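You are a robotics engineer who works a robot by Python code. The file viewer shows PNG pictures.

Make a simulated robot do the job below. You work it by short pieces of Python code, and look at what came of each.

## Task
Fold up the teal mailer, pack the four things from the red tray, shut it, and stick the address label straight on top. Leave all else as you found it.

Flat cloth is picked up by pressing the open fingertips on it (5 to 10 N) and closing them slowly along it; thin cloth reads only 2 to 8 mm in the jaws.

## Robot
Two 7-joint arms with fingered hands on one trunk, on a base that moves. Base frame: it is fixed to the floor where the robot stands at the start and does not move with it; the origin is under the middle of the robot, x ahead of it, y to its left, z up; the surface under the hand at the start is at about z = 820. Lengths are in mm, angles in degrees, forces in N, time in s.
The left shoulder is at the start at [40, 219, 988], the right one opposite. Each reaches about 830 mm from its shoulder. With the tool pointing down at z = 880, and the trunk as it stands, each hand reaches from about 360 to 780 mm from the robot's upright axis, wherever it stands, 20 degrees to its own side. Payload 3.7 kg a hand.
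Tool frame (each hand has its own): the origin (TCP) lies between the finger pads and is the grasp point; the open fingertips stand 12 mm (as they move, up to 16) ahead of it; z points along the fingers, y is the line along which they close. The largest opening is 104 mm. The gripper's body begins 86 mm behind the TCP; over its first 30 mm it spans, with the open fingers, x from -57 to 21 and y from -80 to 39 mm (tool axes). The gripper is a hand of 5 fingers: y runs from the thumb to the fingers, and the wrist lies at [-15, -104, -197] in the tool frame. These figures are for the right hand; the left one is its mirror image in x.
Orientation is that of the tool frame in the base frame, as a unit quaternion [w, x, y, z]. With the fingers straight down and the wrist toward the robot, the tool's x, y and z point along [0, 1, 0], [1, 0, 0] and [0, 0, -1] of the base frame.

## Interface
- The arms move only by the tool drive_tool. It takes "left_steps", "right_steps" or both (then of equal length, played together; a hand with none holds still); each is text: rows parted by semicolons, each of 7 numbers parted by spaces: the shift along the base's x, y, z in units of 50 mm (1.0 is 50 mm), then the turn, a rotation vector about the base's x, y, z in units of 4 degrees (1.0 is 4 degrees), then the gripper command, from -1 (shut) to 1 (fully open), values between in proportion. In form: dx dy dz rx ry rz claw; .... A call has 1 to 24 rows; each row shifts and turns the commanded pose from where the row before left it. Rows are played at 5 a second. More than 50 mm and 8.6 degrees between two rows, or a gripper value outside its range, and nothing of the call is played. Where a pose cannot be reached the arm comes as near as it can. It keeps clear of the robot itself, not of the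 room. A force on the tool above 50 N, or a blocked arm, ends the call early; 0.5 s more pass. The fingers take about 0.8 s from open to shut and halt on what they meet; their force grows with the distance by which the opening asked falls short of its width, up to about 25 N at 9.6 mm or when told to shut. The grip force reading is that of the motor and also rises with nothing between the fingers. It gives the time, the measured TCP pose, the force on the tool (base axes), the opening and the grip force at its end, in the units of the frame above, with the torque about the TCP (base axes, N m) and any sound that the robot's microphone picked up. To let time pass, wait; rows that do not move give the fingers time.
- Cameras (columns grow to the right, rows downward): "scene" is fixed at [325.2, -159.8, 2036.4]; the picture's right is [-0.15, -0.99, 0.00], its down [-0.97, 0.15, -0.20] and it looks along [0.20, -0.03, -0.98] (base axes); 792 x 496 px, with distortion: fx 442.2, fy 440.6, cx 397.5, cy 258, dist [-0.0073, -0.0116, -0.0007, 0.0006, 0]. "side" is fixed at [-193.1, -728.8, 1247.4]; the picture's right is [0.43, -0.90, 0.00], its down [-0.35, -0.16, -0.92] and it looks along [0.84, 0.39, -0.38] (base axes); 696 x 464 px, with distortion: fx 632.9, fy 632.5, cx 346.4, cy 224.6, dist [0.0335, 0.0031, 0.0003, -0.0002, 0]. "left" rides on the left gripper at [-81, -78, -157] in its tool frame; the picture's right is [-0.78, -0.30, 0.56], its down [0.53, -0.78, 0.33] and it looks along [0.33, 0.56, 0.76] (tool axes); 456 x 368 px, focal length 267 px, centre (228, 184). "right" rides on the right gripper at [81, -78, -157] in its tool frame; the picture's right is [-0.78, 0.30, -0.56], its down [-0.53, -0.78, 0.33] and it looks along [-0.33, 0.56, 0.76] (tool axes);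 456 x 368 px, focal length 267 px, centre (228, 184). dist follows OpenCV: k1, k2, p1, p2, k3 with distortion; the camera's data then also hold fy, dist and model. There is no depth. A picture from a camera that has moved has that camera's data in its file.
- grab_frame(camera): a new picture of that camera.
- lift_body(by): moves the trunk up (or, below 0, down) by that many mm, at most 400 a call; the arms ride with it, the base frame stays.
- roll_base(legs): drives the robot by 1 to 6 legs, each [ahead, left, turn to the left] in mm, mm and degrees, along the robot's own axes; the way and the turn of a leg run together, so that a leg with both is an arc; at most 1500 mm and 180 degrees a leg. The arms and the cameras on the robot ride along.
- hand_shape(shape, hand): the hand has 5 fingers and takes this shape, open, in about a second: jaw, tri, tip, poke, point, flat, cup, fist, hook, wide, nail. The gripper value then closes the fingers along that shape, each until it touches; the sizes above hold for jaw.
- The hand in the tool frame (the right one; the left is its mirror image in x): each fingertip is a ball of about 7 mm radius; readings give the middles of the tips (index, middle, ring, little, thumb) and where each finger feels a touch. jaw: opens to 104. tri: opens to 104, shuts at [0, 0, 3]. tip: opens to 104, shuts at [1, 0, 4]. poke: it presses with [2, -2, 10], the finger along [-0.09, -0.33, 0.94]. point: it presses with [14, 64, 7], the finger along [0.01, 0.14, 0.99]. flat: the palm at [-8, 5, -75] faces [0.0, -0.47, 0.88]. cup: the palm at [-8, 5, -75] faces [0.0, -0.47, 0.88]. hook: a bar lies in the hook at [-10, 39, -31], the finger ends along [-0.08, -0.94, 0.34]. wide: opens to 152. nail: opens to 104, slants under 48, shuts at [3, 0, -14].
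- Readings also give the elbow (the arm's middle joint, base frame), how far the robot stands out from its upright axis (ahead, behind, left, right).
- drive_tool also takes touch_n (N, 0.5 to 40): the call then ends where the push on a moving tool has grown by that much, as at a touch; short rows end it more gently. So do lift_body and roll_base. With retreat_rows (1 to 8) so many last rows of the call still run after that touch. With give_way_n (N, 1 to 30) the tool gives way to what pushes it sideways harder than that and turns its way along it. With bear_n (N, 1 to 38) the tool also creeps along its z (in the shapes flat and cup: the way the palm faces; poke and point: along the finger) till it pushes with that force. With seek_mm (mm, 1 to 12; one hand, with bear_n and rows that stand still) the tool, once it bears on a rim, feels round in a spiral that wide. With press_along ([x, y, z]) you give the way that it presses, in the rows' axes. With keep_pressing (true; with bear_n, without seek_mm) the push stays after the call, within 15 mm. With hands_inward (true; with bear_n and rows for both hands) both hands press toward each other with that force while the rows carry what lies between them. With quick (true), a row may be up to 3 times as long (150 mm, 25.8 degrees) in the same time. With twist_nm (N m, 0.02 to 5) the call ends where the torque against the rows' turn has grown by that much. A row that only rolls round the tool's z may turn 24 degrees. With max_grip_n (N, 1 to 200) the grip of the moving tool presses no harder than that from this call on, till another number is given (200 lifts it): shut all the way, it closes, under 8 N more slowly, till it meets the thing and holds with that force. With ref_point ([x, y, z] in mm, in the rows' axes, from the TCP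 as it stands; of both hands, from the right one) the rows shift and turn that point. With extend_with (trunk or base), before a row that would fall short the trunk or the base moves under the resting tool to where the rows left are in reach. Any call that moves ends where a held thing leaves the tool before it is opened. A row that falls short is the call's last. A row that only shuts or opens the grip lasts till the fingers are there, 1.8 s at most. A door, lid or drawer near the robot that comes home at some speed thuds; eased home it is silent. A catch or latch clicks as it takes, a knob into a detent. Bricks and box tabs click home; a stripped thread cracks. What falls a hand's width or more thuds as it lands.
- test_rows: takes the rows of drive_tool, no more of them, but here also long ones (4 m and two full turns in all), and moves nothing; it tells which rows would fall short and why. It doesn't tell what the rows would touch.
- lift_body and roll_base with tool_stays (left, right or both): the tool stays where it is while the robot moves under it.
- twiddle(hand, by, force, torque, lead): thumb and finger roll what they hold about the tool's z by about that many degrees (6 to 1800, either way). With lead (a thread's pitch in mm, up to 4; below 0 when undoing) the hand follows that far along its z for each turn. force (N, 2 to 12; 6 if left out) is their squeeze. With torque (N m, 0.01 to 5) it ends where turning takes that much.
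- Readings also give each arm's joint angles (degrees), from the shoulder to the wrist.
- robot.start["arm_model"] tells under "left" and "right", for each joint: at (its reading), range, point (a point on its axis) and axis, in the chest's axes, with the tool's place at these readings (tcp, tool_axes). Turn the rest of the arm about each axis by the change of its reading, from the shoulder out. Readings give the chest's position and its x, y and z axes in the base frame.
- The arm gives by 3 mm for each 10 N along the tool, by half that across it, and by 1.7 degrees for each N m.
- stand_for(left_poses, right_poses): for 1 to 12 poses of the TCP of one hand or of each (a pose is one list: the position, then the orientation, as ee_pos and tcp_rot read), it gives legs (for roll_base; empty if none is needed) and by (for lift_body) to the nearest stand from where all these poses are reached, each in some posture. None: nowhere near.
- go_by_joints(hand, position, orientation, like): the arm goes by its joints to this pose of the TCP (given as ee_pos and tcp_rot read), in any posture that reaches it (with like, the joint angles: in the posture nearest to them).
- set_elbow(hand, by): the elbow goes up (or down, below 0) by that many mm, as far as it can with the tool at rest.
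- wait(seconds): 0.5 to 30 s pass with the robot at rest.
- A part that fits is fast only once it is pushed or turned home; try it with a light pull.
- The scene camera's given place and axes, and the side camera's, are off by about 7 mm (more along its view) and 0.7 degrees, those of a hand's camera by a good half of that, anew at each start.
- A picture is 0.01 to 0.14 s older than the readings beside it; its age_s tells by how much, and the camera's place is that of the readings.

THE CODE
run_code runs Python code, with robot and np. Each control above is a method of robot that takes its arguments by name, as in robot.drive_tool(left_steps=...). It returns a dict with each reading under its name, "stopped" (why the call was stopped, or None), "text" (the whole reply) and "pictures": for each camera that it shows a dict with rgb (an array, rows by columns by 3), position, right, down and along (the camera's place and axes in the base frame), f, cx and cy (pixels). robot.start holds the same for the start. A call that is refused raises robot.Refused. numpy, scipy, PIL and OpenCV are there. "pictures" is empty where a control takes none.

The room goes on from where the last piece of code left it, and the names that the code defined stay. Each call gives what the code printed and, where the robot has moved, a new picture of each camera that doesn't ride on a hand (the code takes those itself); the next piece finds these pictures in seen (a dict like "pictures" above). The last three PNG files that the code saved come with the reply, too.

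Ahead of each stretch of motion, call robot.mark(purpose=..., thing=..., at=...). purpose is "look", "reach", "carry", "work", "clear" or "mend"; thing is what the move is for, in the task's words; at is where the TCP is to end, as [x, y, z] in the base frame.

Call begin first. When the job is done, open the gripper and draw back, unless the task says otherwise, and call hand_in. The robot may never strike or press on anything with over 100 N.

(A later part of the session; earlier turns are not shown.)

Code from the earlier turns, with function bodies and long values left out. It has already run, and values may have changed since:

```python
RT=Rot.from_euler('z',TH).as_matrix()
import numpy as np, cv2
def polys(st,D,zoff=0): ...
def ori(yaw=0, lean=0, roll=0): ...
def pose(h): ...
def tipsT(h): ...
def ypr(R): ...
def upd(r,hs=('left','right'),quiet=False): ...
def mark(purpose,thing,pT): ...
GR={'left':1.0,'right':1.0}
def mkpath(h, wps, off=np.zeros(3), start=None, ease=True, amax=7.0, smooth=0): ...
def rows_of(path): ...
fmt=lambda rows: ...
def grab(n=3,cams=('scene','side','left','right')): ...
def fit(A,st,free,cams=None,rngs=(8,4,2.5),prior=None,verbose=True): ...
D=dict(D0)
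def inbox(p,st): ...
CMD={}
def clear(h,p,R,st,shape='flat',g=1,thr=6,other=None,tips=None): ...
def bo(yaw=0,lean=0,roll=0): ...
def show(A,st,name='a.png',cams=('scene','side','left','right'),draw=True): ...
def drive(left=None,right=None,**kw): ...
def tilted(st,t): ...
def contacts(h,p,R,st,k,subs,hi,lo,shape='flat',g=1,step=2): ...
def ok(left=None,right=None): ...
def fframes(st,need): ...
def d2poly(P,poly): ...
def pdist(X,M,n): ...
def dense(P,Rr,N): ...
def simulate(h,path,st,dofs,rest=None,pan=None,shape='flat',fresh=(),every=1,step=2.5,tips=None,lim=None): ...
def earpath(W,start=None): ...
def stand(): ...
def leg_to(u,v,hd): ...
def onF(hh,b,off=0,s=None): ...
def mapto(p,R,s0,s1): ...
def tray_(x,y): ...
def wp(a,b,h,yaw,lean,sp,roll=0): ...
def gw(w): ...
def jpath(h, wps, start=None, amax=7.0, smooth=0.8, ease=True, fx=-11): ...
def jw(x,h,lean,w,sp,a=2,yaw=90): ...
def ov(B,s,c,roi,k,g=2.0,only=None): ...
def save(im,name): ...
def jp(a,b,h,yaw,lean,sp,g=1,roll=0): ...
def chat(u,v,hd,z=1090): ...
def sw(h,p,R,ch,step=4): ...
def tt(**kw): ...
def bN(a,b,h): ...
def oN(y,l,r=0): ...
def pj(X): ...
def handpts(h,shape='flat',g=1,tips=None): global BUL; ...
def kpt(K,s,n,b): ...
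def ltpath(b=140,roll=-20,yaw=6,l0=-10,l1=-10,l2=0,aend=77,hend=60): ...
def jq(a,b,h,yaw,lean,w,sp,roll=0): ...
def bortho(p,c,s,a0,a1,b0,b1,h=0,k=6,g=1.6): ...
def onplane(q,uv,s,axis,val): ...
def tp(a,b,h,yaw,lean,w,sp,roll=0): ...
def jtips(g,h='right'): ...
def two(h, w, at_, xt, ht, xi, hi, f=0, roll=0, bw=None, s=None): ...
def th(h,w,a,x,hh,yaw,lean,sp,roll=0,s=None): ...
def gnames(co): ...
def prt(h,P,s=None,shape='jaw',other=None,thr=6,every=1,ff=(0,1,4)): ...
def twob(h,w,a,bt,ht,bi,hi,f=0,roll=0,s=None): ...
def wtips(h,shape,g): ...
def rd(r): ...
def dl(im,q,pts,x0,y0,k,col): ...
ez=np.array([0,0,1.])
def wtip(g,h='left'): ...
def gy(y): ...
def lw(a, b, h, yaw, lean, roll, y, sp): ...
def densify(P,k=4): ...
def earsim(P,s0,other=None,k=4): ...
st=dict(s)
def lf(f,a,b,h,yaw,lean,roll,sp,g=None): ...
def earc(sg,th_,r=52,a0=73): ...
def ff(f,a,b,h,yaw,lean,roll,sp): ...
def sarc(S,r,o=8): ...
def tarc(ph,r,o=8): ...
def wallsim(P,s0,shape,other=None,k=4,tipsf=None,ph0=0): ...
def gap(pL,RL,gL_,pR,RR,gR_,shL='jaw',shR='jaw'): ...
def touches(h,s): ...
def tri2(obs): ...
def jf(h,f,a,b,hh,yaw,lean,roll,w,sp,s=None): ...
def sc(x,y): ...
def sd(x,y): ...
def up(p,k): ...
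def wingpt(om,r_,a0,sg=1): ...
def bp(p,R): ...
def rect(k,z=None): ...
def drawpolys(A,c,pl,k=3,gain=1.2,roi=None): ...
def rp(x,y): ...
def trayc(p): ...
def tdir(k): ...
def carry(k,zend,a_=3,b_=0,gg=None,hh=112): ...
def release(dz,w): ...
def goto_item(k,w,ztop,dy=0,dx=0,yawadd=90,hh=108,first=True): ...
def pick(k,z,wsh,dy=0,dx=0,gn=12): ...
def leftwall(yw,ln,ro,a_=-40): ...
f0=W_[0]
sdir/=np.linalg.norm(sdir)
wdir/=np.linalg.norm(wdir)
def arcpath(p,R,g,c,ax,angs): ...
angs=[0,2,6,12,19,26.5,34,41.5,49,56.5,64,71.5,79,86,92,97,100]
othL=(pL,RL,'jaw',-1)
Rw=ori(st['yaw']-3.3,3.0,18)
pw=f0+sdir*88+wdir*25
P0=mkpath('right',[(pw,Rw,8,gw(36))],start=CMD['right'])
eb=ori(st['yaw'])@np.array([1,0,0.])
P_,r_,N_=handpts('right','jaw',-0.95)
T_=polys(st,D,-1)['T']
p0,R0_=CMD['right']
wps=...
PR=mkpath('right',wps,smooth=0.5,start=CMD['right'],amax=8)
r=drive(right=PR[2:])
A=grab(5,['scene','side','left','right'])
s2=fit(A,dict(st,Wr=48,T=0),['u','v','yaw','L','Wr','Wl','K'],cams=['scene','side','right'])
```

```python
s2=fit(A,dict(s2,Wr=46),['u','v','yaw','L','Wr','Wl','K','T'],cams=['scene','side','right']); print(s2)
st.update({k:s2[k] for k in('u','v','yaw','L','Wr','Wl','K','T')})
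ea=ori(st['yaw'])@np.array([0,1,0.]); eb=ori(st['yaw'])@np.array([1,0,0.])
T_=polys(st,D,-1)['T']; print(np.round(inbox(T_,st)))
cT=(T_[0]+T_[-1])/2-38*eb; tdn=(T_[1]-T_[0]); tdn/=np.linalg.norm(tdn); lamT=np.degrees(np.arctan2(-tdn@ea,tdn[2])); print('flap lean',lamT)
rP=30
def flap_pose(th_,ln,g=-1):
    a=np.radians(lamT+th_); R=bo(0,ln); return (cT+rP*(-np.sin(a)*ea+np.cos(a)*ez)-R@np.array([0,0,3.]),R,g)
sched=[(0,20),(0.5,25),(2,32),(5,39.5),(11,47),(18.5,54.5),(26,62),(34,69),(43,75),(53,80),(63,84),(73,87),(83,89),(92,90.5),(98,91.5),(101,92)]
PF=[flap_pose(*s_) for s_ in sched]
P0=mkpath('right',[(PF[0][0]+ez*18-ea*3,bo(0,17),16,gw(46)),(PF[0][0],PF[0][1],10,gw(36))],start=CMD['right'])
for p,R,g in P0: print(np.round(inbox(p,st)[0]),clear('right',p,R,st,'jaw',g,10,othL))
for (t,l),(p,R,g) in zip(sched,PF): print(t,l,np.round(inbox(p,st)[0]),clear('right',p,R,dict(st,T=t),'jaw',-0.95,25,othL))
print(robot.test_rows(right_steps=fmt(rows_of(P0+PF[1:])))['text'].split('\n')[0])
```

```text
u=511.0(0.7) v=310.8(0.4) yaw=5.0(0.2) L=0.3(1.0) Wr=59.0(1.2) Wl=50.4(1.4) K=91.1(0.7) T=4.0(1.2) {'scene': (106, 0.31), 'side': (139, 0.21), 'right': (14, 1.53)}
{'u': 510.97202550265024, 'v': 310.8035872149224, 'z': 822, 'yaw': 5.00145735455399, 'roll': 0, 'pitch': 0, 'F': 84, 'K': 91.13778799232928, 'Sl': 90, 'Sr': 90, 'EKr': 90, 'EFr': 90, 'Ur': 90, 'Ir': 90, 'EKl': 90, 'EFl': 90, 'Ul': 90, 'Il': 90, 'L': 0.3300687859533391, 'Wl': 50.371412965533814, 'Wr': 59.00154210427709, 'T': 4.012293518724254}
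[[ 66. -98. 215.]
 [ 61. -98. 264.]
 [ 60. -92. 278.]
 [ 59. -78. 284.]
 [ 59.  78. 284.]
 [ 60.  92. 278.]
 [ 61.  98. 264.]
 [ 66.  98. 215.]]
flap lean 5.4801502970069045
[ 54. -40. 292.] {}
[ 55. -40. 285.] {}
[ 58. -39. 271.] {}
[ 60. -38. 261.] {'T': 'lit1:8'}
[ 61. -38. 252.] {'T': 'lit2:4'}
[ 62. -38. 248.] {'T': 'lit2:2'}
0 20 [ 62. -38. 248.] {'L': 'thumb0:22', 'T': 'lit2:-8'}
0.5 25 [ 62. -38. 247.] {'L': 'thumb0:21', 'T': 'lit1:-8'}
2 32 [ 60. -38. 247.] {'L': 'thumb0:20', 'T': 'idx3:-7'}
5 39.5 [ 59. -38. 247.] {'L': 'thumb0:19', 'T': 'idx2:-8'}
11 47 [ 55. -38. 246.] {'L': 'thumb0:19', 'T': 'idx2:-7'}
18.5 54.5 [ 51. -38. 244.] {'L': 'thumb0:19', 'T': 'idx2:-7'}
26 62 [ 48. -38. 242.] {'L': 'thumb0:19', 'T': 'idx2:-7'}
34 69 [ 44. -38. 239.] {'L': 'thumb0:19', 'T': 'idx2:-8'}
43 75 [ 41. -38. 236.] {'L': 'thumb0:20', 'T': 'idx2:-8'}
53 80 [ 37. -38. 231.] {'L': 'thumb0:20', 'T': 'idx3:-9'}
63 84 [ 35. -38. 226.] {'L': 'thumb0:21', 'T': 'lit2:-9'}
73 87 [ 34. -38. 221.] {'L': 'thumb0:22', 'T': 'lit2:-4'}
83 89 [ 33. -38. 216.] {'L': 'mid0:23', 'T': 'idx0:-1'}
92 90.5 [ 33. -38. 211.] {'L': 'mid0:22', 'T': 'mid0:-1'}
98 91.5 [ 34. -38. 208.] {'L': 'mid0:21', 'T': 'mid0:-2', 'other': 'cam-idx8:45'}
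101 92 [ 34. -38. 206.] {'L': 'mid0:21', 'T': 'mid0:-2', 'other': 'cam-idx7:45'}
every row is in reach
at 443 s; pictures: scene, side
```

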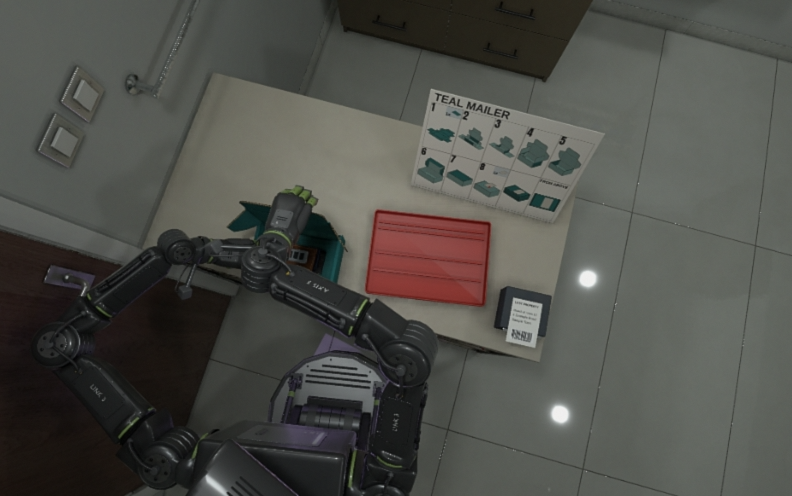

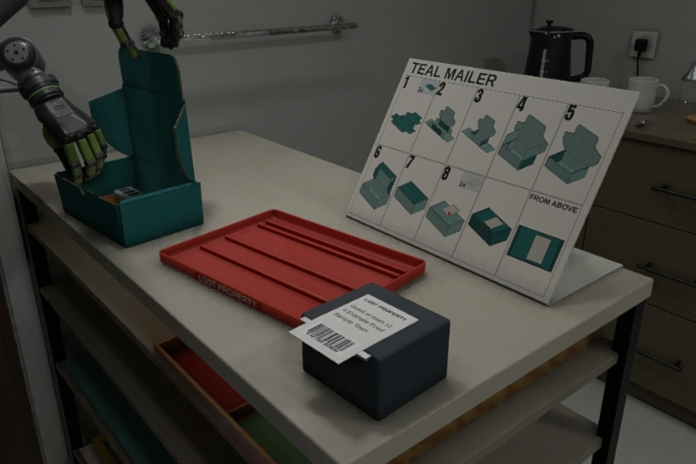

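```python
st.update(T=0,L=2.0,K=90.6,Wr=47); lamT=3.5; cT=cT-ea*1
sched=[(0,15),(0.5,21),(2,28),(6,35.5),(12.5,43),(20,50.5),(28,58),(36,65.5),(45,72),(54,78),(63,83),(73,87),(83,89),(92,90.5),(98,91.5),(101,92)]
PF=[flap_pose(*s_) for s_ in sched]
P0=mkpath('right',[(PF[0][0]+ez*18-ea*3,bo(0,15),16,gw(46)),(PF[0][0],PF[0][1],10,gw(36))],start=CMD['right'])
mark('reach','tuck flap of the mailer',PF[0][0])
r=drive(right=P0,quiet=True)
r=robot.drive_tool(right_steps='0 0 0 0 0 0 -1',max_grip_n=24); GR['right']=-1; upd(r,hs=('right',)); rd(r)
if r['right_grasp_force']>8 and r['right_touch'] and r['right_touch'][4]:
    mark('work','tuck flap of the mailer',PF[-1][0])
    r=drive(right=PF[:10]); rd(r)
A=grab(4,['scene','side','left','right'])
s2=fit(A,dict(st,T=54),['u','v','yaw','L','T'],cams=['scene','side','right']); print(s2)
show(A,s2,'w.png',cams=['side','right'])
```

```text
t=446.3  {'left_mean force': [-1.25, -0.35, 4.71], 'left_touch': [[-5.4, 4.4, 4.1], [12.1, 5.6, 3.1], [27.9, 6.9, -1.5], [43.3, 5.6, -9.9], [0.0, -4.9, 1.6]], 'right_mean force': [0.11, -0.05, 0.39], 'right_touch': [[4.1, -1.8, 3.1], [-10.7, -1.9, 2.5], [-27.4, -2.5, 0.4], [-43.3, -0.2, -11.9], [0.3, -5.4, 4.6]], "right joints allow a turn about the tool's z of": [70.0, -120.0]}
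  r p [ 575.5  279.1 1071.2] ypr [ 5.1 14.7 -0.3] F [-0.2  0.5 -0.2] w 0.0 g 23.6 elb [ 360.  -33. 1255.] q [123, 7, -106, 83, 72, -75, 85]
left F(T) [-0.7 -0.8  5.3] tq [0.04, -0.07, -0.15] tips [[-7.0, 8.0, 3.7], [12.5, 9.9, 2.5], [27.8, 10.5, -0.4], [43.0, 9.5, -11.9], [-0.2, -9.2, 2.3]] touch [[-5.4, 4.4, 4.1], [12.1, 5.6, 3.1], [27.9, 6.9, -1.5], [43.3, 5.6, -9.9], [0.0, -4.9, 1.6]]
right F(T) [-0.2  0.5 -0.2] tq [-0.16, 0.13, 0.23] tips [[4.7, 2.5, 2.4], [-10.8, 2.8, 3.1], [-28.2, 3.2, 1.4], [-43.0, 4.1, -11.6], [0.4, -10.3, 2.3]] touch [[4.1, -1.8, 3.1], [-10.7, -1.9, 2.5], [-27.4, -2.5, 0.4], [-43.3, -0.2, -11.9], [0.3, -5.4, 4.6]]
[] None
t=448.6  {'left_touch': [[-4.4, 3.8, 3.5], [12.0, 4.9, 3.0], [27.8, 6.3, -1.5], [42.4, 5.1, -9.6], [0.9, -5.0, 2.8]], 'right_touch': [[5.6, -1.0, 3.1], [-11.8, -1.2, 2.1], [-27.5, 0.1, -1.6], [-42.6, 2.8, -12.0], [0.0, -5.1, 3.5]], "right joints allow a turn about the tool's z of": [0.0, -120.0]}
  r p [ 551.1  276.8 1055.4] ypr [ 9.8 77.3 -4.4] F [-1.   1.4  0.5] w 0.0 g 23.6 elb [ 381.   14. 1180.] q [110, -2, -126, 106, 0, -114, 124]
left F(T) [ 1.4 -0.8  4. ] tq [0.01, -0.07, -0.2] tips [[-7.0, 8.0, 3.7], [12.5, 9.9, 2.5], [27.8, 10.5, -0.4], [43.0, 9.5, -11.9], [-0.2, -9.2, 2.3]] touch [[-4.4, 3.8, 3.5], [12.0, 4.9, 3.0], [27.8, 6.3, -1.5], [42.4, 5.1, -9.6], [0.9, -5.0, 2.8]]
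right F(T) [-1.   1.4  0.5] tq [-0.2, 0.3, 0.22] tips [[5.4, 2.7, 3.5], [-12.0, 4.1, 4.4], [-28.2, 3.2, 1.4], [-43.5, 6.8, -11.0], [-0.2, -8.6, 2.7]] touch [[5.6, -1.0, 3.1], [-11.8, -1.2, 2.1], [-27.5, 0.1, -1.6], [-42.6, 2.8, -12.0], [0.0, -5.1, 3.5]]
[] None
u=512.0(0.4) v=311.8(0.4) yaw=5.4(0.2) L=1.8(0.2) T=56.4(1.6) {'scene': (189, 0.19), 'side': (111, 0.21), 'right': (1, 2.98)}
{'u': 511.97618360436593, 'v': 311.77400301618917, 'z': 822, 'yaw': 5.368688769932752, 'roll': 0, 'pitch': 0, 'F': 84, 'K': 90.6, 'Sl': 90, 'Sr': 90, 'EKr': 90, 'EFr': 90, 'Ur': 90, 'Ir': 90, 'EKl': 90, 'EFl': 90, 'Ul': 90, 'Il': 90, 'L': 1.7949837055935258, 'Wl': 50.371412965533814, 'Wr': 47, 'T': 56.356607141837344}
at 449 s; pictures: scene, side, w.png
```

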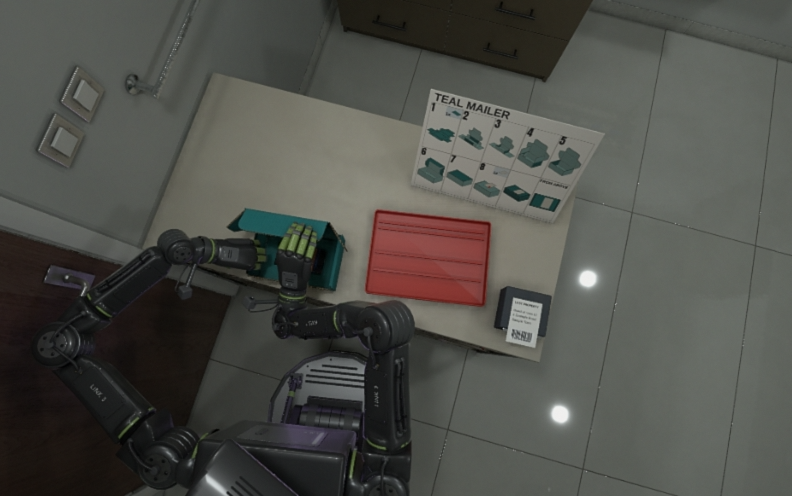

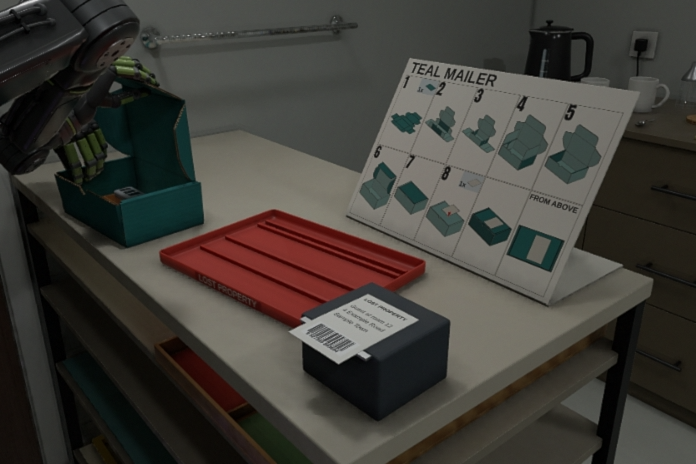

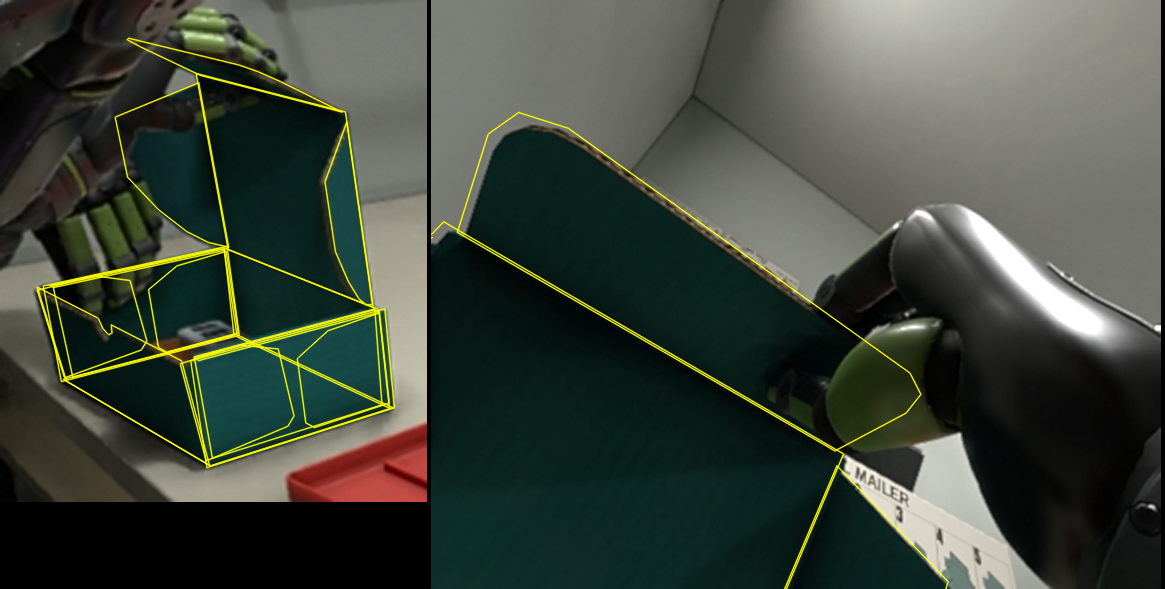

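```python
if ok(right=PF[9:]):
    r=drive(right=PF[9:]); rd(r)
    A=grab(4,['scene','side','left','right'])
    s2=fit(A,dict(s2,T=95),['u','v','yaw','L','T'],cams=['scene','side']); print(s2)
    show(A,s2,'w.png',cams=['scene','side','right'])
```

```text
t=450.3  {'left_touch': [[-4.3, 3.8, 3.0], [9.7, 5.3, 2.8], [28.0, 4.8, -0.7], [43.5, 4.8, -10.3], [0.4, -5.0, 1.7]], 'right_touch': [[6.0, 0.3, 3.8], [-12.1, 0.0, 3.6], [-27.6, -1.0, 0.5], [-42.3, -2.1, -12.8], [-0.1, -2.1, 1.8]], "right joints allow a turn about the tool's z of": [90.0, -140.0]}
  r p [ 546.1  275.9 1033.3] ypr [ 170.    87.4 -164.8] F [-1.1  2.6  7.4] w 0.0 g 24.2 elb [ 402.  -13. 1057.] q [86, 4, -118, 96, -42, -114, 106]
left F(T) [-0.2 -1.3  6.3] tq [0.0, -0.09, -0.14] tips [[-5.3, 8.8, 3.1], [10.2, 10.8, 2.8], [27.8, 10.5, -0.4], [42.4, 7.8, -13.2], [-0.2, -9.2, 2.3]] touch [[-4.3, 3.8, 3.0], [9.7, 5.3, 2.8], [28.0, 4.8, -0.7], [43.5, 4.8, -10.3], [0.4, -5.0, 1.7]]
right F(T) [-1.1  2.6  7.4] tq [-0.2, -0.03, 0.06] tips [[6.1, 4.1, 3.4], [-12.0, 4.1, 4.4], [-28.1, 4.1, -0.3], [-41.8, 3.1, -12.4], [0.0, -7.9, 3.3]] touch [[6.0, 0.3, 3.8], [-12.1, 0.0, 3.6], [-27.6, -1.0, 0.5], [-42.3, -2.1, -12.8], [-0.1, -2.1, 1.8]]
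[] None
u=512.8(0.4) v=311.9(0.4) yaw=6.3(0.2) L=2.0(0.2) T=94.4(5.5) {'scene': (174, 0.23), 'side': (105, 0.16)}
{'u': 512.8288124130843, 'v': 311.8845374386532, 'z': 822, 'yaw': 6.257902428043518, 'roll': 0, 'pitch': 0, 'F': 84, 'K': 90.6, 'Sl': 90, 'Sr': 90, 'EKr': 90, 'EFr': 90, 'Ur': 90, 'Ir': 90, 'EKl': 90, 'EFl': 90, 'Ul': 90, 'Il': 90, 'L': 1.9877897495754813, 'Wl': 50.371412965533814, 'Wr': 47, 'T': 94.42634433858831}
at 450 s; pictures: scene, side, w.png
```

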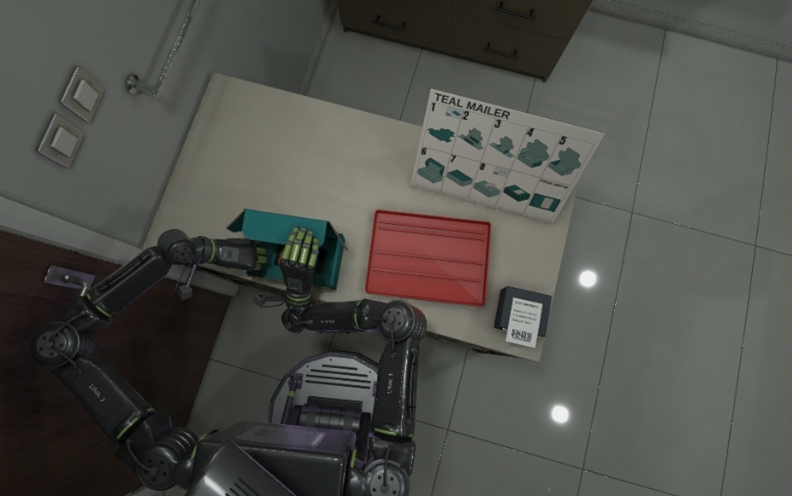

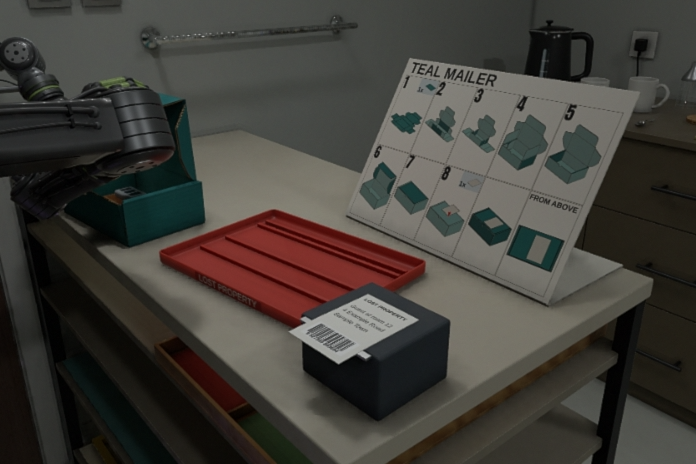

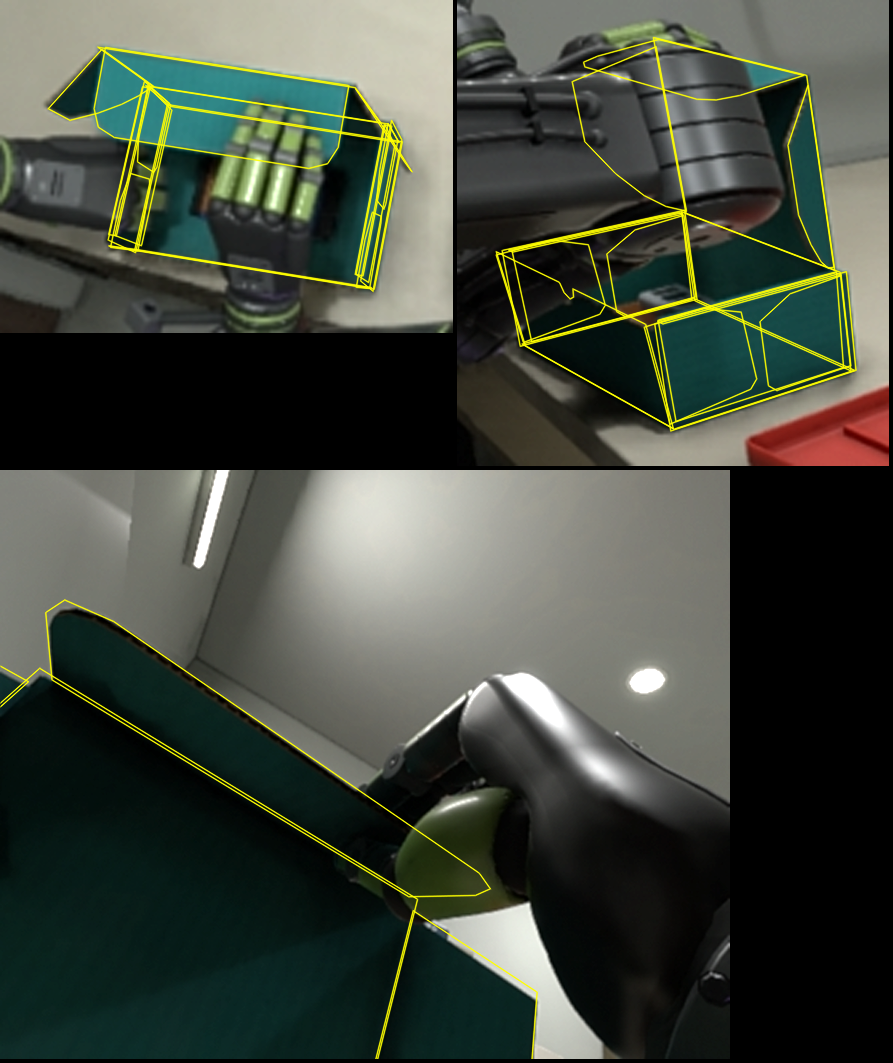

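```python
st.update(u=512.8,v=311.9,yaw=6.2,L=2.0,Wl=49,Wr=47,T=48)
def setax():
    global ea,eb
    ea=ori(st['yaw'])@np.array([0,1,0.]); eb=ori(st['yaw'])@np.array([1,0,0.])
setax()
def lidfr(lam,s=None):
    s=s or st; L_=polys(s,D,-1)['L']; h0=(L_[0]+L_[-1])/2; a=np.radians(lam+s['K']-90)
    return h0,-np.sin(a)*ea+np.cos(a)*ez,-np.cos(a)*ea-np.sin(a)*ez
def twopt(h,pt,pi_,zdes,w,f=0):
    T=jtips(gw(w),h); d=T[f]-T[4]; d/=np.linalg.norm(d); e=pi_-pt; e/=np.linalg.norm(e)
    zt=np.array([0,0,1.]); zt=zt-d*(zt@d); zt/=np.linalg.norm(zt); zw=zdes-e*(zdes@e); zw/=np.linalg.norm(zw)
    R=np.c_[e,zw,np.cross(e,zw)]@np.c_[d,zt,np.cross(d,zt)].T
    return pt-R@T[4],R,gw(w)
WC=58
def corner(h,lam,s_t,ds,xt,wi=-8,tilt=30,dx=22):
    sg=1 if h=='left' else -1; h0,sd_,wd=lidfr(lam); dist=np.linalg.norm(jtips(gw(WC),h)[0]-jtips(gw(WC),h)[4]); dw=np.sqrt(dist**2-ds**2-dx**2)
    pi_=h0+sd_*(s_t+ds)+wd*wi+eb*sg*(103.5+xt-dx); pt=h0+sd_*s_t+wd*(wi+dw)+eb*sg*(103.5+xt)
    zdes=-sd_*np.cos(np.radians(tilt))-eb*sg*np.sin(np.radians(tilt))
    return twopt(h,pt,pi_,zdes,WC)
for lam,s_t,ds,xt,om in[(2,106,10,58,48),(2,106,10,25,68),(2,106,10,0,100),(12,101,6,0,100),(22,96,0,0,100),(33,93,-6,0,100),(44,91,-9,1,98),(55,90,-12,2,96)]:
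    s_=dict(st,L=lam,Wl=om,Wr=om)
    cl=corner('left',lam,s_t,ds,xt); cr=corner('right',lam,s_t,ds,xt)
    print(lam,xt,np.round(ypr(cr[1])),np.round(inbox(cr[0],st)[0]),clear('right',cr[0],cr[1],s_,'jaw',cr[2],14),gap(*cl,*cr))
```

```text
2 58 [23. 10. 28.] [  48. -154.  186.] {'Wr': 'thumb0:7'} idx0-idx0:266
2 25 [23. 10. 28.] [  48. -121.  186.] {'L': 'idx0:1', 'T': 'idx2:13', 'Wr': 'thumb0:-1'} idx0-idx0:200
2 0 [23. 10. 28.] [ 48. -96. 186.] {'L': 'idx0:0', 'T': 'idx2:2', 'Wr': 'thumb0:0'} idx0-idx0:150
12 0 [23. 16. 25.] [ 30. -96. 174.] {'L': 'idx0:1', 'T': 'idx3:3', 'Wr': 'thumb0:0'} idx0-idx0:150
22 0 [24. 20. 21.] [ 17. -96. 158.] {'L': 'idx0:1', 'T': 'idx4:7', 'Wr': 'thumb0:0'} idx0-idx0:150
33 0 [24. 24. 18.] [  6. -96. 142.] {'L': 'idx0:1', 'T': 'idx5:13', 'Wr': 'thumb0:0'} idx0-idx0:150
44 1 [26. 32. 15.] [ -3. -97. 126.] {'L': 'idx0:1', 'Wr': 'thumb0:-0'} idx0-idx0:152
55 2 [28. 39. 10.] [ -9. -98. 110.] {'L': 'idx0:0', 'EFr': 'thumb0:9', 'Wr': 'thumb0:-1', 'Sr': 'thumb0:9', 'Ur': 'thumb0:7', 'Ir': 'thumb0:7'} idx0-idx0:154
at 450 s; pictures: none, as the robot has not moved
```

```python
def corner(h,lam,s_t,ds,xt,wi=-8,tilt=35,dx=20):
    sg=1 if h=='left' else -1; h0,sd_,wd=lidfr(lam); dist=np.linalg.norm(jtips(gw(WC),h)[0]-jtips(gw(WC),h)[4]); dw=np.sqrt(dist**2-ds**2-dx**2)
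    pi_=h0+sd_*(s_t+ds)+wd*wi+eb*sg*(103.5+xt-dx); pt=h0+sd_*s_t+wd*(wi+dw)+eb*sg*(103.5+xt)
    zdes=-sd_*np.cos(np.radians(tilt))-eb*sg*np.sin(np.radians(tilt))
    return twopt(h,pt,pi_,zdes,WC)
def W4(c,sp): return (c[0],c[1],sp,c[2])
# right: ease the flap back, open, withdraw
PA=[PF[-1],PF[13],PF[11],PF[10],PF[9]]; pa,Ra,_=PF[9]; PA+=[(pa-Ra[:,2]*3+ez*2,Ra,gw(40))]
cr=corner('right',2,106,6,62,wi=-12); cl=corner('left',2,106,6,62,wi=-12)
GRs=dict(GR); GR['right']=gw(40); GR['left']=gw(46)
wr=[(pa-Ra[:,2]*50+ez*14,bo(0,70),20,gw(52)),tp(-28,-100,258,4,50,56,34,12),tp(5,-170,232,14,24,58,34,26),(cr[0]-cr[1][:,2]*22,cr[1],26,cr[2]),W4(cr,14)]
PR=mkpath('right',wr,smooth=0.7,start=PA[-1][:2],amax=8)
pL,RL=pose('left')
wl=[(pL+ez*42,RL,16),tp(-36,150,118,-70,3,52,28,-2),tp(-12,192,150,-42,6,58,28,-18),tp(32,186,192,-20,8,58,28,-30),W4(cl,14)]
PL=mkpath('left',wl,smooth=0.7,start=(pL,RL),amax=8)
GR.update(GRs)
for i in range(max(len(PL),len(PR))):
    a_=PL[min(i,len(PL)-1)]; b_=PR[min(i,len(PR)-1)]
    print(i,gap(*a_,*b_),'L',clear('left',a_[0],a_[1],st,'jaw',a_[2],12),'R',clear('right',b_[0],b_[1],st,'jaw',b_[2],12))
SCH=[(2,106,6,25,-11),(2,106,6,0,-10),(12,101,3,0,-8),(22,96,-1,0,-8),(33,93,-6,0,-8),(44,91,-9,1,-8),(55,90,-12,2,-8)]
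full={}
for h,P_ in(('left',PL),('right',PA+PR)):
    full[h]=P_+mkpath(h,[W4(corner(h,l,s_,d_,x_,wi=w_),14) for l,s_,d_,x_,w_ in SCH],start=P_[-1][:2])
print(tt(left=full['left']));print(tt(right=full['right']))
```

```text
0 palm-cam:63 L {'Sl': 'thumb0:10', 'Ul': 'thumb1:10'} R {'T': 'lit1:-6'}
1 palm-cam:72 L {'Sl': 'thumb0:10', 'Ul': 'thumb1:11'} R {'T': 'lit0:-2'}
2 palm-cam:91 L {'Sl': 'thumb0:10', 'Ul': 'thumb0:10'} R {'T': 'mid0:2'}
3 cam-cam:102 L {} R {}
4 mid8-thumb1:136 L {} R {}
5 mid6-thumb0:174 L {'Wl': 'lit6:5'} R {}
6 mid4-thumb0:210 L {'Wl': 'lit3:-9'} R {}
7 mid5-idx0:242 L {'Wl': 'ring4:-9'} R {}
8 mid4-idx0:266 L {'Wl': 'mid4:-8'} R {}
9 mid4-idx0:293 L {'Wl': 'mid2:8'} R {}
10 idx2-idx0:314 L {} R {}
11 idx0-idx0:319 L {} R {}
12 idx0-idx0:316 L {} R {}
13 idx0-idx0:311 L {} R {}
14 idx0-idx0:297 L {} R {}
15 idx0-idx0:283 L {} R {'Wr': 'thumb0:10'}
16 idx0-idx0:278 L {} R {'Wr': 'thumb0:10'}
every row is in reach
every row is in reach
at 450 s; pictures: scene, side
```

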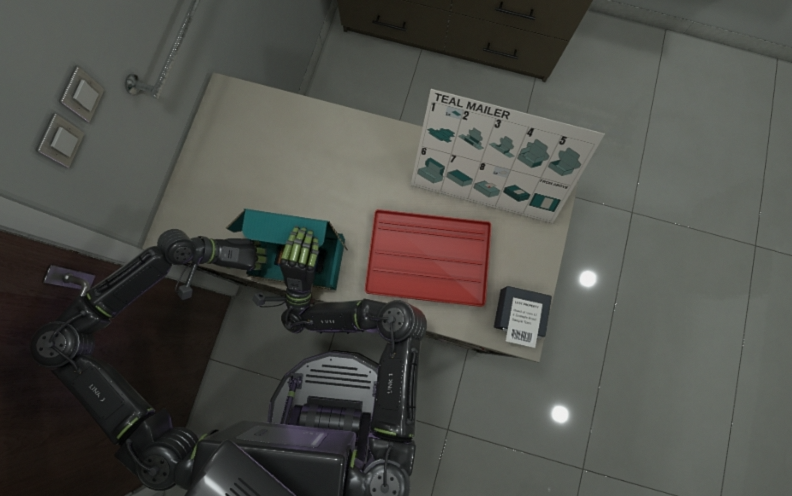

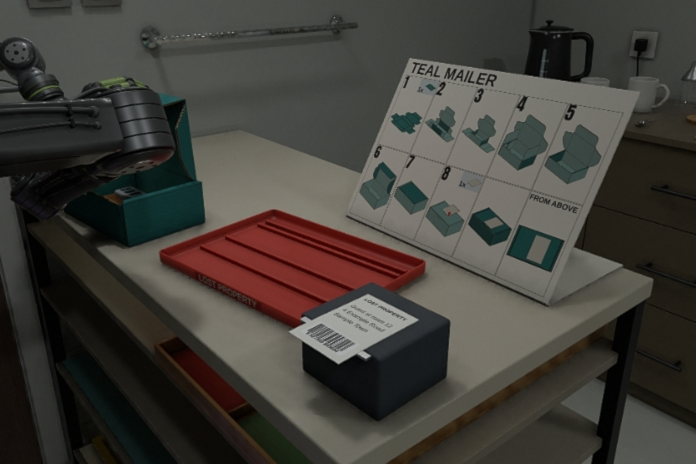

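```python
GRs=dict(GR); GR['left']=gw(46)
wl=[(pL+ez*42,RL,16),tp(-58,150,112,-74,3,50,28,-2),tp(-45,196,140,-48,6,56,28,-14),tp(8,204,182,-26,8,58,28,-26),tp(42,180,196,-16,8,58,26,-33),W4(cl,14)]
PL=mkpath('left',wl,smooth=0.7,start=(pL,RL),amax=8); GR.update(GRs)
cl_=[clear('left',p,R,st,'jaw',g,9) for p,R,g in PL]; print(cl_)
if not any(cl_[3:-2]) and ok(left=PL):
    mark('clear','tuck flap of the mailer',PR[3][0])
    r=drive(right=PA); rd(r)
    if not r['stopped']:
        r=drive(left=[(pL,RL,-1),(pL+ez*3,RL,gw(46))],right=PR[:2],quiet=True); rd(r)
        if not r['stopped']:
            mark('reach','wings and lid of the mailer',cr[0])
            r=drive(left=PL,right=PR[1:]); rd(r)
A=grab(5,['scene','side','left','right'])
s2=fit(A,dict(st),['u','v','yaw','L','K','T','Wl','Wr'],cams=['scene','side','left','right']); print(s2)
show(A,s2,'w.png',cams=['scene','left','right'])
```

```text
[{}, {}, {}, {}, {}, {}, {}, {}, {}, {}, {}, {}, {}, {}, {}, {}, {}]
t=452.5  {'left_touch': [[-6.4, 3.8, 4.1], [9.9, 5.2, 4.3], [27.9, 6.1, -0.5], [42.9, 5.4, -10.2], [0.0, -5.5, 2.1]], "right joints allow a turn about the tool's z of": [70.0, -130.0]}
  r p [ 548.4  276.8 1056.3] ypr [ 7.8 77.7 -2.8] F [-1.  -0.5  0.8] w 26.7 g 0.0 elb [ 406.  -39. 1042.] q [82, 9, -99, 106, -35, -104, 91]
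left F(T) [-0.3 -2.1  5. ] tq [0.0, -0.12, -0.18] tips [[-6.0, 8.8, 4.0], [10.2, 9.8, 4.1], [27.8, 10.5, -0.4], [42.4, 7.8, -13.2], [-0.2, -9.2, 2.3]] touch [[-6.4, 3.8, 4.1], [9.9, 5.2, 4.3], [27.9, 6.1, -0.5], [42.9, 5.4, -10.2], [0.0, -5.5, 2.1]]
right F(T) [-1.  -0.5  0.8] tq [0.0, 0.01, 0.01] tips [[6.3, 19.4, 4.1], [-11.0, 19.8, 3.3], [-26.9, 20.2, -0.6], [-41.3, 23.0, -12.2], [0.3, -21.0, 2.4]] touch None
[] None
left F(T) [-0.4  0.5  0.1] tq [-0.02, -0.01, 0.01] tips [[-6.1, 23.7, 4.8], [11.6, 21.7, 3.8], [26.9, 23.2, 0.3], [42.2, 25.0, -11.8], [-1.3, -23.7, 3.0]] touch None
right F(T) [0.6 0.4 1.2] tq [0.0, -0.02, 0.01] tips [[4.9, 19.3, 3.9], [-10.4, 20.8, 4.1], [-26.8, 20.6, 0.1], [-41.3, 23.0, -12.2], [0.3, -21.0, 2.4]] touch None
[] None
t=458.0  {"left joints allow a turn about the tool's z of": [70.0, -130.0], "right joints allow a turn about the tool's z of": [140.0, -120.0]}
  l p [ 547.5  475.9 1007.3] ypr [ -8.5   5.6 -33.1] F [ 0.2 -0.4 -0.1] w 40.9 g 0.0 elb [ 152.  646. 1153.] q [113, 55, -113, 78, 138, -47, -3]
  r p [ 581.1  156.8 1007.8] ypr [21.3  6.1 32.6] F [0.3 0.3 0.5] w 41.7 g 0.0 elb [ 366. -212. 1016.] q [72, 40, -50, 98, 73, -66, 48]
left F(T) [ 0.2 -0.4 -0.1] tq [-0.03, -0.02, -0.02] tips [[-5.5, 29.4, 4.5], [10.6, 27.6, 4.1], [27.7, 28.7, 1.1], [43.2, 31.3, -12.2], [1.2, -29.3, 2.9]] touch None
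right F(T) [0.3 0.3 0.5] tq [0.01, 0.0, -0.01] tips [[6.1, 29.3, 4.2], [-11.0, 28.9, 4.1], [-27.5, 29.3, 0.1], [-41.8, 30.9, -12.3], [0.1, -28.1, 3.1]] touch None
[] None
u=513.8(0.2) v=311.7(0.2) yaw=6.2(0.1) L=0.8(0.8) K=91.5(0.5) T=45.0(2.3) Wl=51.5(1.3) Wr=60.8(1.4) {'scene': (303, 0.28), 'side': (43, 0.47), 'left': (87, 0.72), 'right': (113, 0.71)}
{'u': 513.8448424505912, 'v': 311.6550829095873, 'z': 822, 'yaw': 6.230268674248233, 'roll': 0, 'pitch': 0, 'F': 84, 'K': 91.53268264878601, 'Sl': 90, 'Sr': 90, 'EKr': 90, 'EFr': 90, 'Ur': 90, 'Ir': 90, 'EKl': 90, 'EFl': 90, 'Ul': 90, 'Il': 90, 'L': 0.8076846900868194, 'Wl': 51.51490272089319, 'Wr': 60.84465151747978, 'T': 44.967203138518734}
at 458 s; pictures: scene, side, w.png
```

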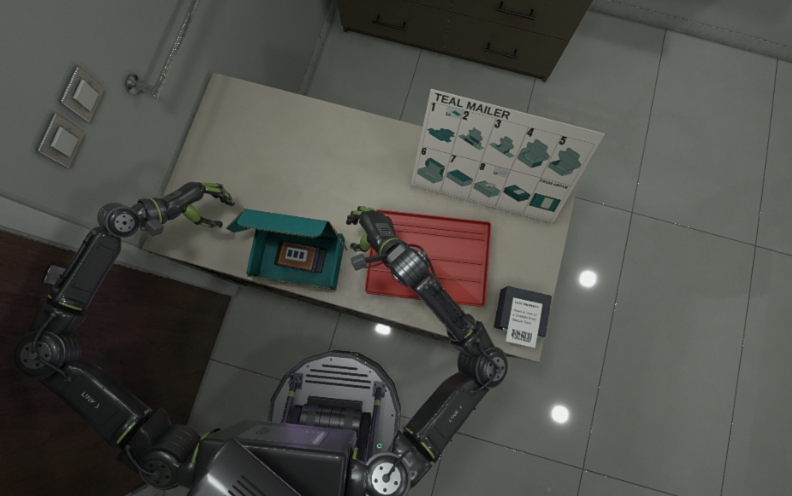

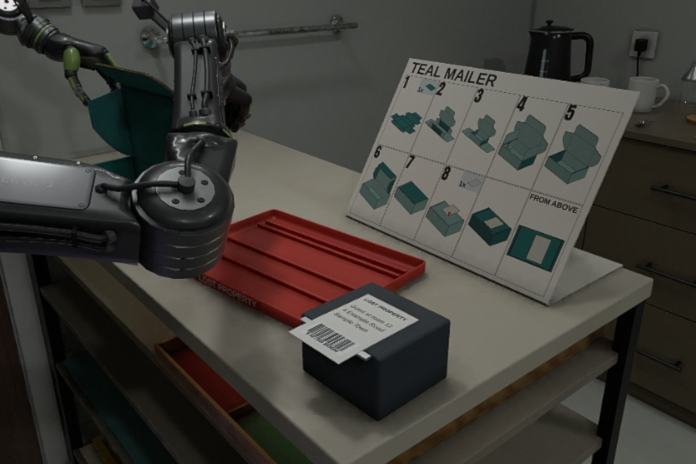

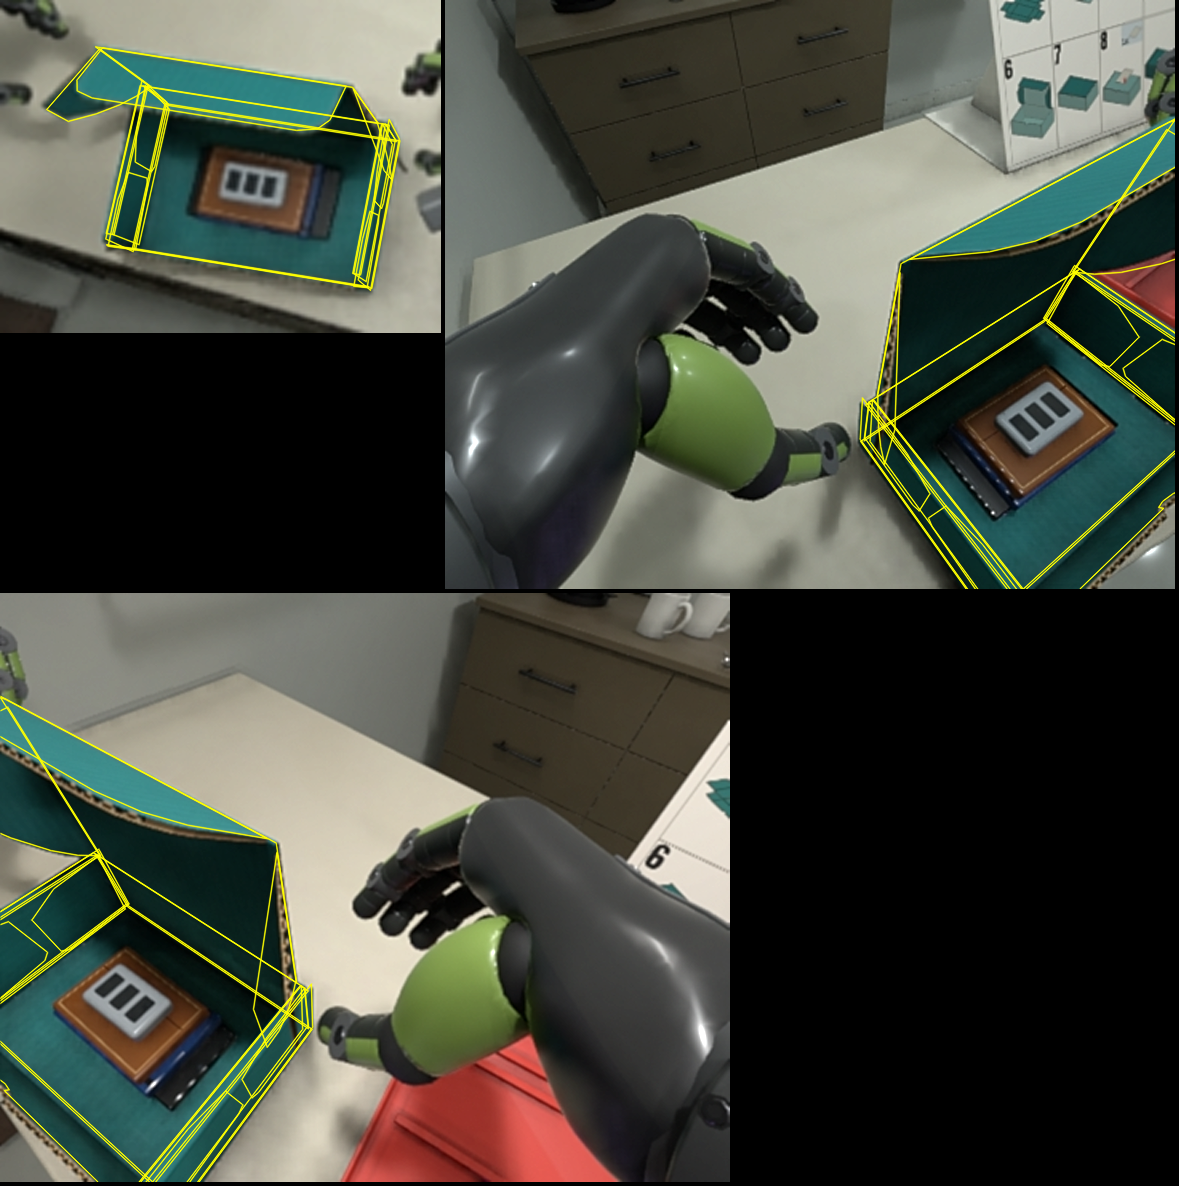

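```python
st.update(u=513.5,v=311.7,yaw=6.2,L=1.4,K=91.1,T=46,Wl=50,Wr=47); setax()
def both(sch,sp,**kw):
    P={h:mkpath(h,[W4(corner(h,l,s_,d_,x_,wi=w_),sp) for l,s_,d_,x_,w_ in sch],start=CMD[h],smooth=0.6) for h in('left','right')}
    print(len(P['left']),len(P['right']))
    return P
P=both([(1.5,106,6,25,-11),(1.5,106,6,0,-9.5)],9)
mark('work','wings of the mailer lid',P['right'][-1][0])
r=drive(left=P['left'],right=P['right'],hold=2); rd(r)
for h in('left','right'): print(h,RT.T@np.array(r[h+'_mean force']),np.round([inbox(t,st)[0] for t in tipsT(h)[[0,4]]]))
A=grab(5,['scene','side','left','right'])
s2=fit(A,dict(st,Wl=96,Wr=96),['u','v','yaw','L','Wl','Wr'],cams=['scene','left','right']); print(s2)
show(A,s2,'w.png',cams=['scene','left','right'])
```

```text
9 9
t=460.2  {'left_mean force': [0.19, 1.91, 0.41], 'left_touch': [None, None, None, None, [-4.3, -27.6, 6.8]], 'right_mean force': [0.01, -1.83, 0.39], 'right_touch': [None, None, None, None, [3.7, -26.4, 5.7]], "left joints allow a turn about the tool's z of": [80.0, -130.0], "right joints allow a turn about the tool's z of": [130.0, -120.0]}
  l p [ 550.9  414.7 1006.8] ypr [ -8.8   5.4 -33.1] F [-0.2  1.9  0.4] w 41.9 g 0.1 elb [ 168.  631. 1169.] q [115, 51, -115, 86, 133, -39, 7]
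  r p [ 573.7  220.3 1005.4] ypr [21.5  6.1 32.5] F [ 0.3 -1.8 -0.4] w 42.5 g 0.0 elb [ 385. -169. 1020.] q [73, 31, -53, 97, 66, -67, 55]
left F(T) [-0.2  1.9  0.4] tq [0.0, 0.03, -0.08] tips [[-5.5, 29.4, 4.5], [10.6, 27.6, 4.1], [27.7, 28.7, 1.1], [43.2, 31.3, -12.2], [0.7, -29.9, 3.3]] touch [None, None, None, None, [-4.3, -27.6, 6.8]]
right F(T) [ 0.3 -1.8 -0.4] tq [0.01, 0.01, 0.07] tips [[6.1, 29.3, 4.2], [-11.0, 28.9, 4.1], [-27.5, 29.3, 0.1], [-41.8, 30.9, -12.3], [-0.2, -29.8, 3.4]] touch [None, None, None, None, [3.7, -26.4, 5.7]]
[] None
left [-0.6  1.8  0.4] [[ 75.  84. 187.]
 [ 20. 105. 179.]]
right [ 0.8 -1.7  0.4] [[  76.  -83.  186.]
 [  21. -103.  177.]]
u=514.0(0.3) v=310.1(0.3) yaw=6.3(0.2) L=0.9(0.2) Wl=93.6(3.0) Wr=96.2(10.0) {'scene': (252, 0.28), 'left': (75, 1.78), 'right': (118, 1.75)}
{'u': 514.0052978836762, 'v': 310.0811824866738, 'z': 822, 'yaw': 6.347549678760165, 'roll': 0, 'pitch': 0, 'F': 84, 'K': 91.1, 'Sl': 90, 'Sr': 90, 'EKr': 90, 'EFr': 90, 'Ur': 90, 'Ir': 90, 'EKl': 90, 'EFl': 90, 'Ul': 90, 'Il': 90, 'L': 0.8718849062259897, 'Wl': 93.63113752156254, 'Wr': 96.24215986719182, 'T': 46}
at 460 s; pictures: scene, side, w.png
```

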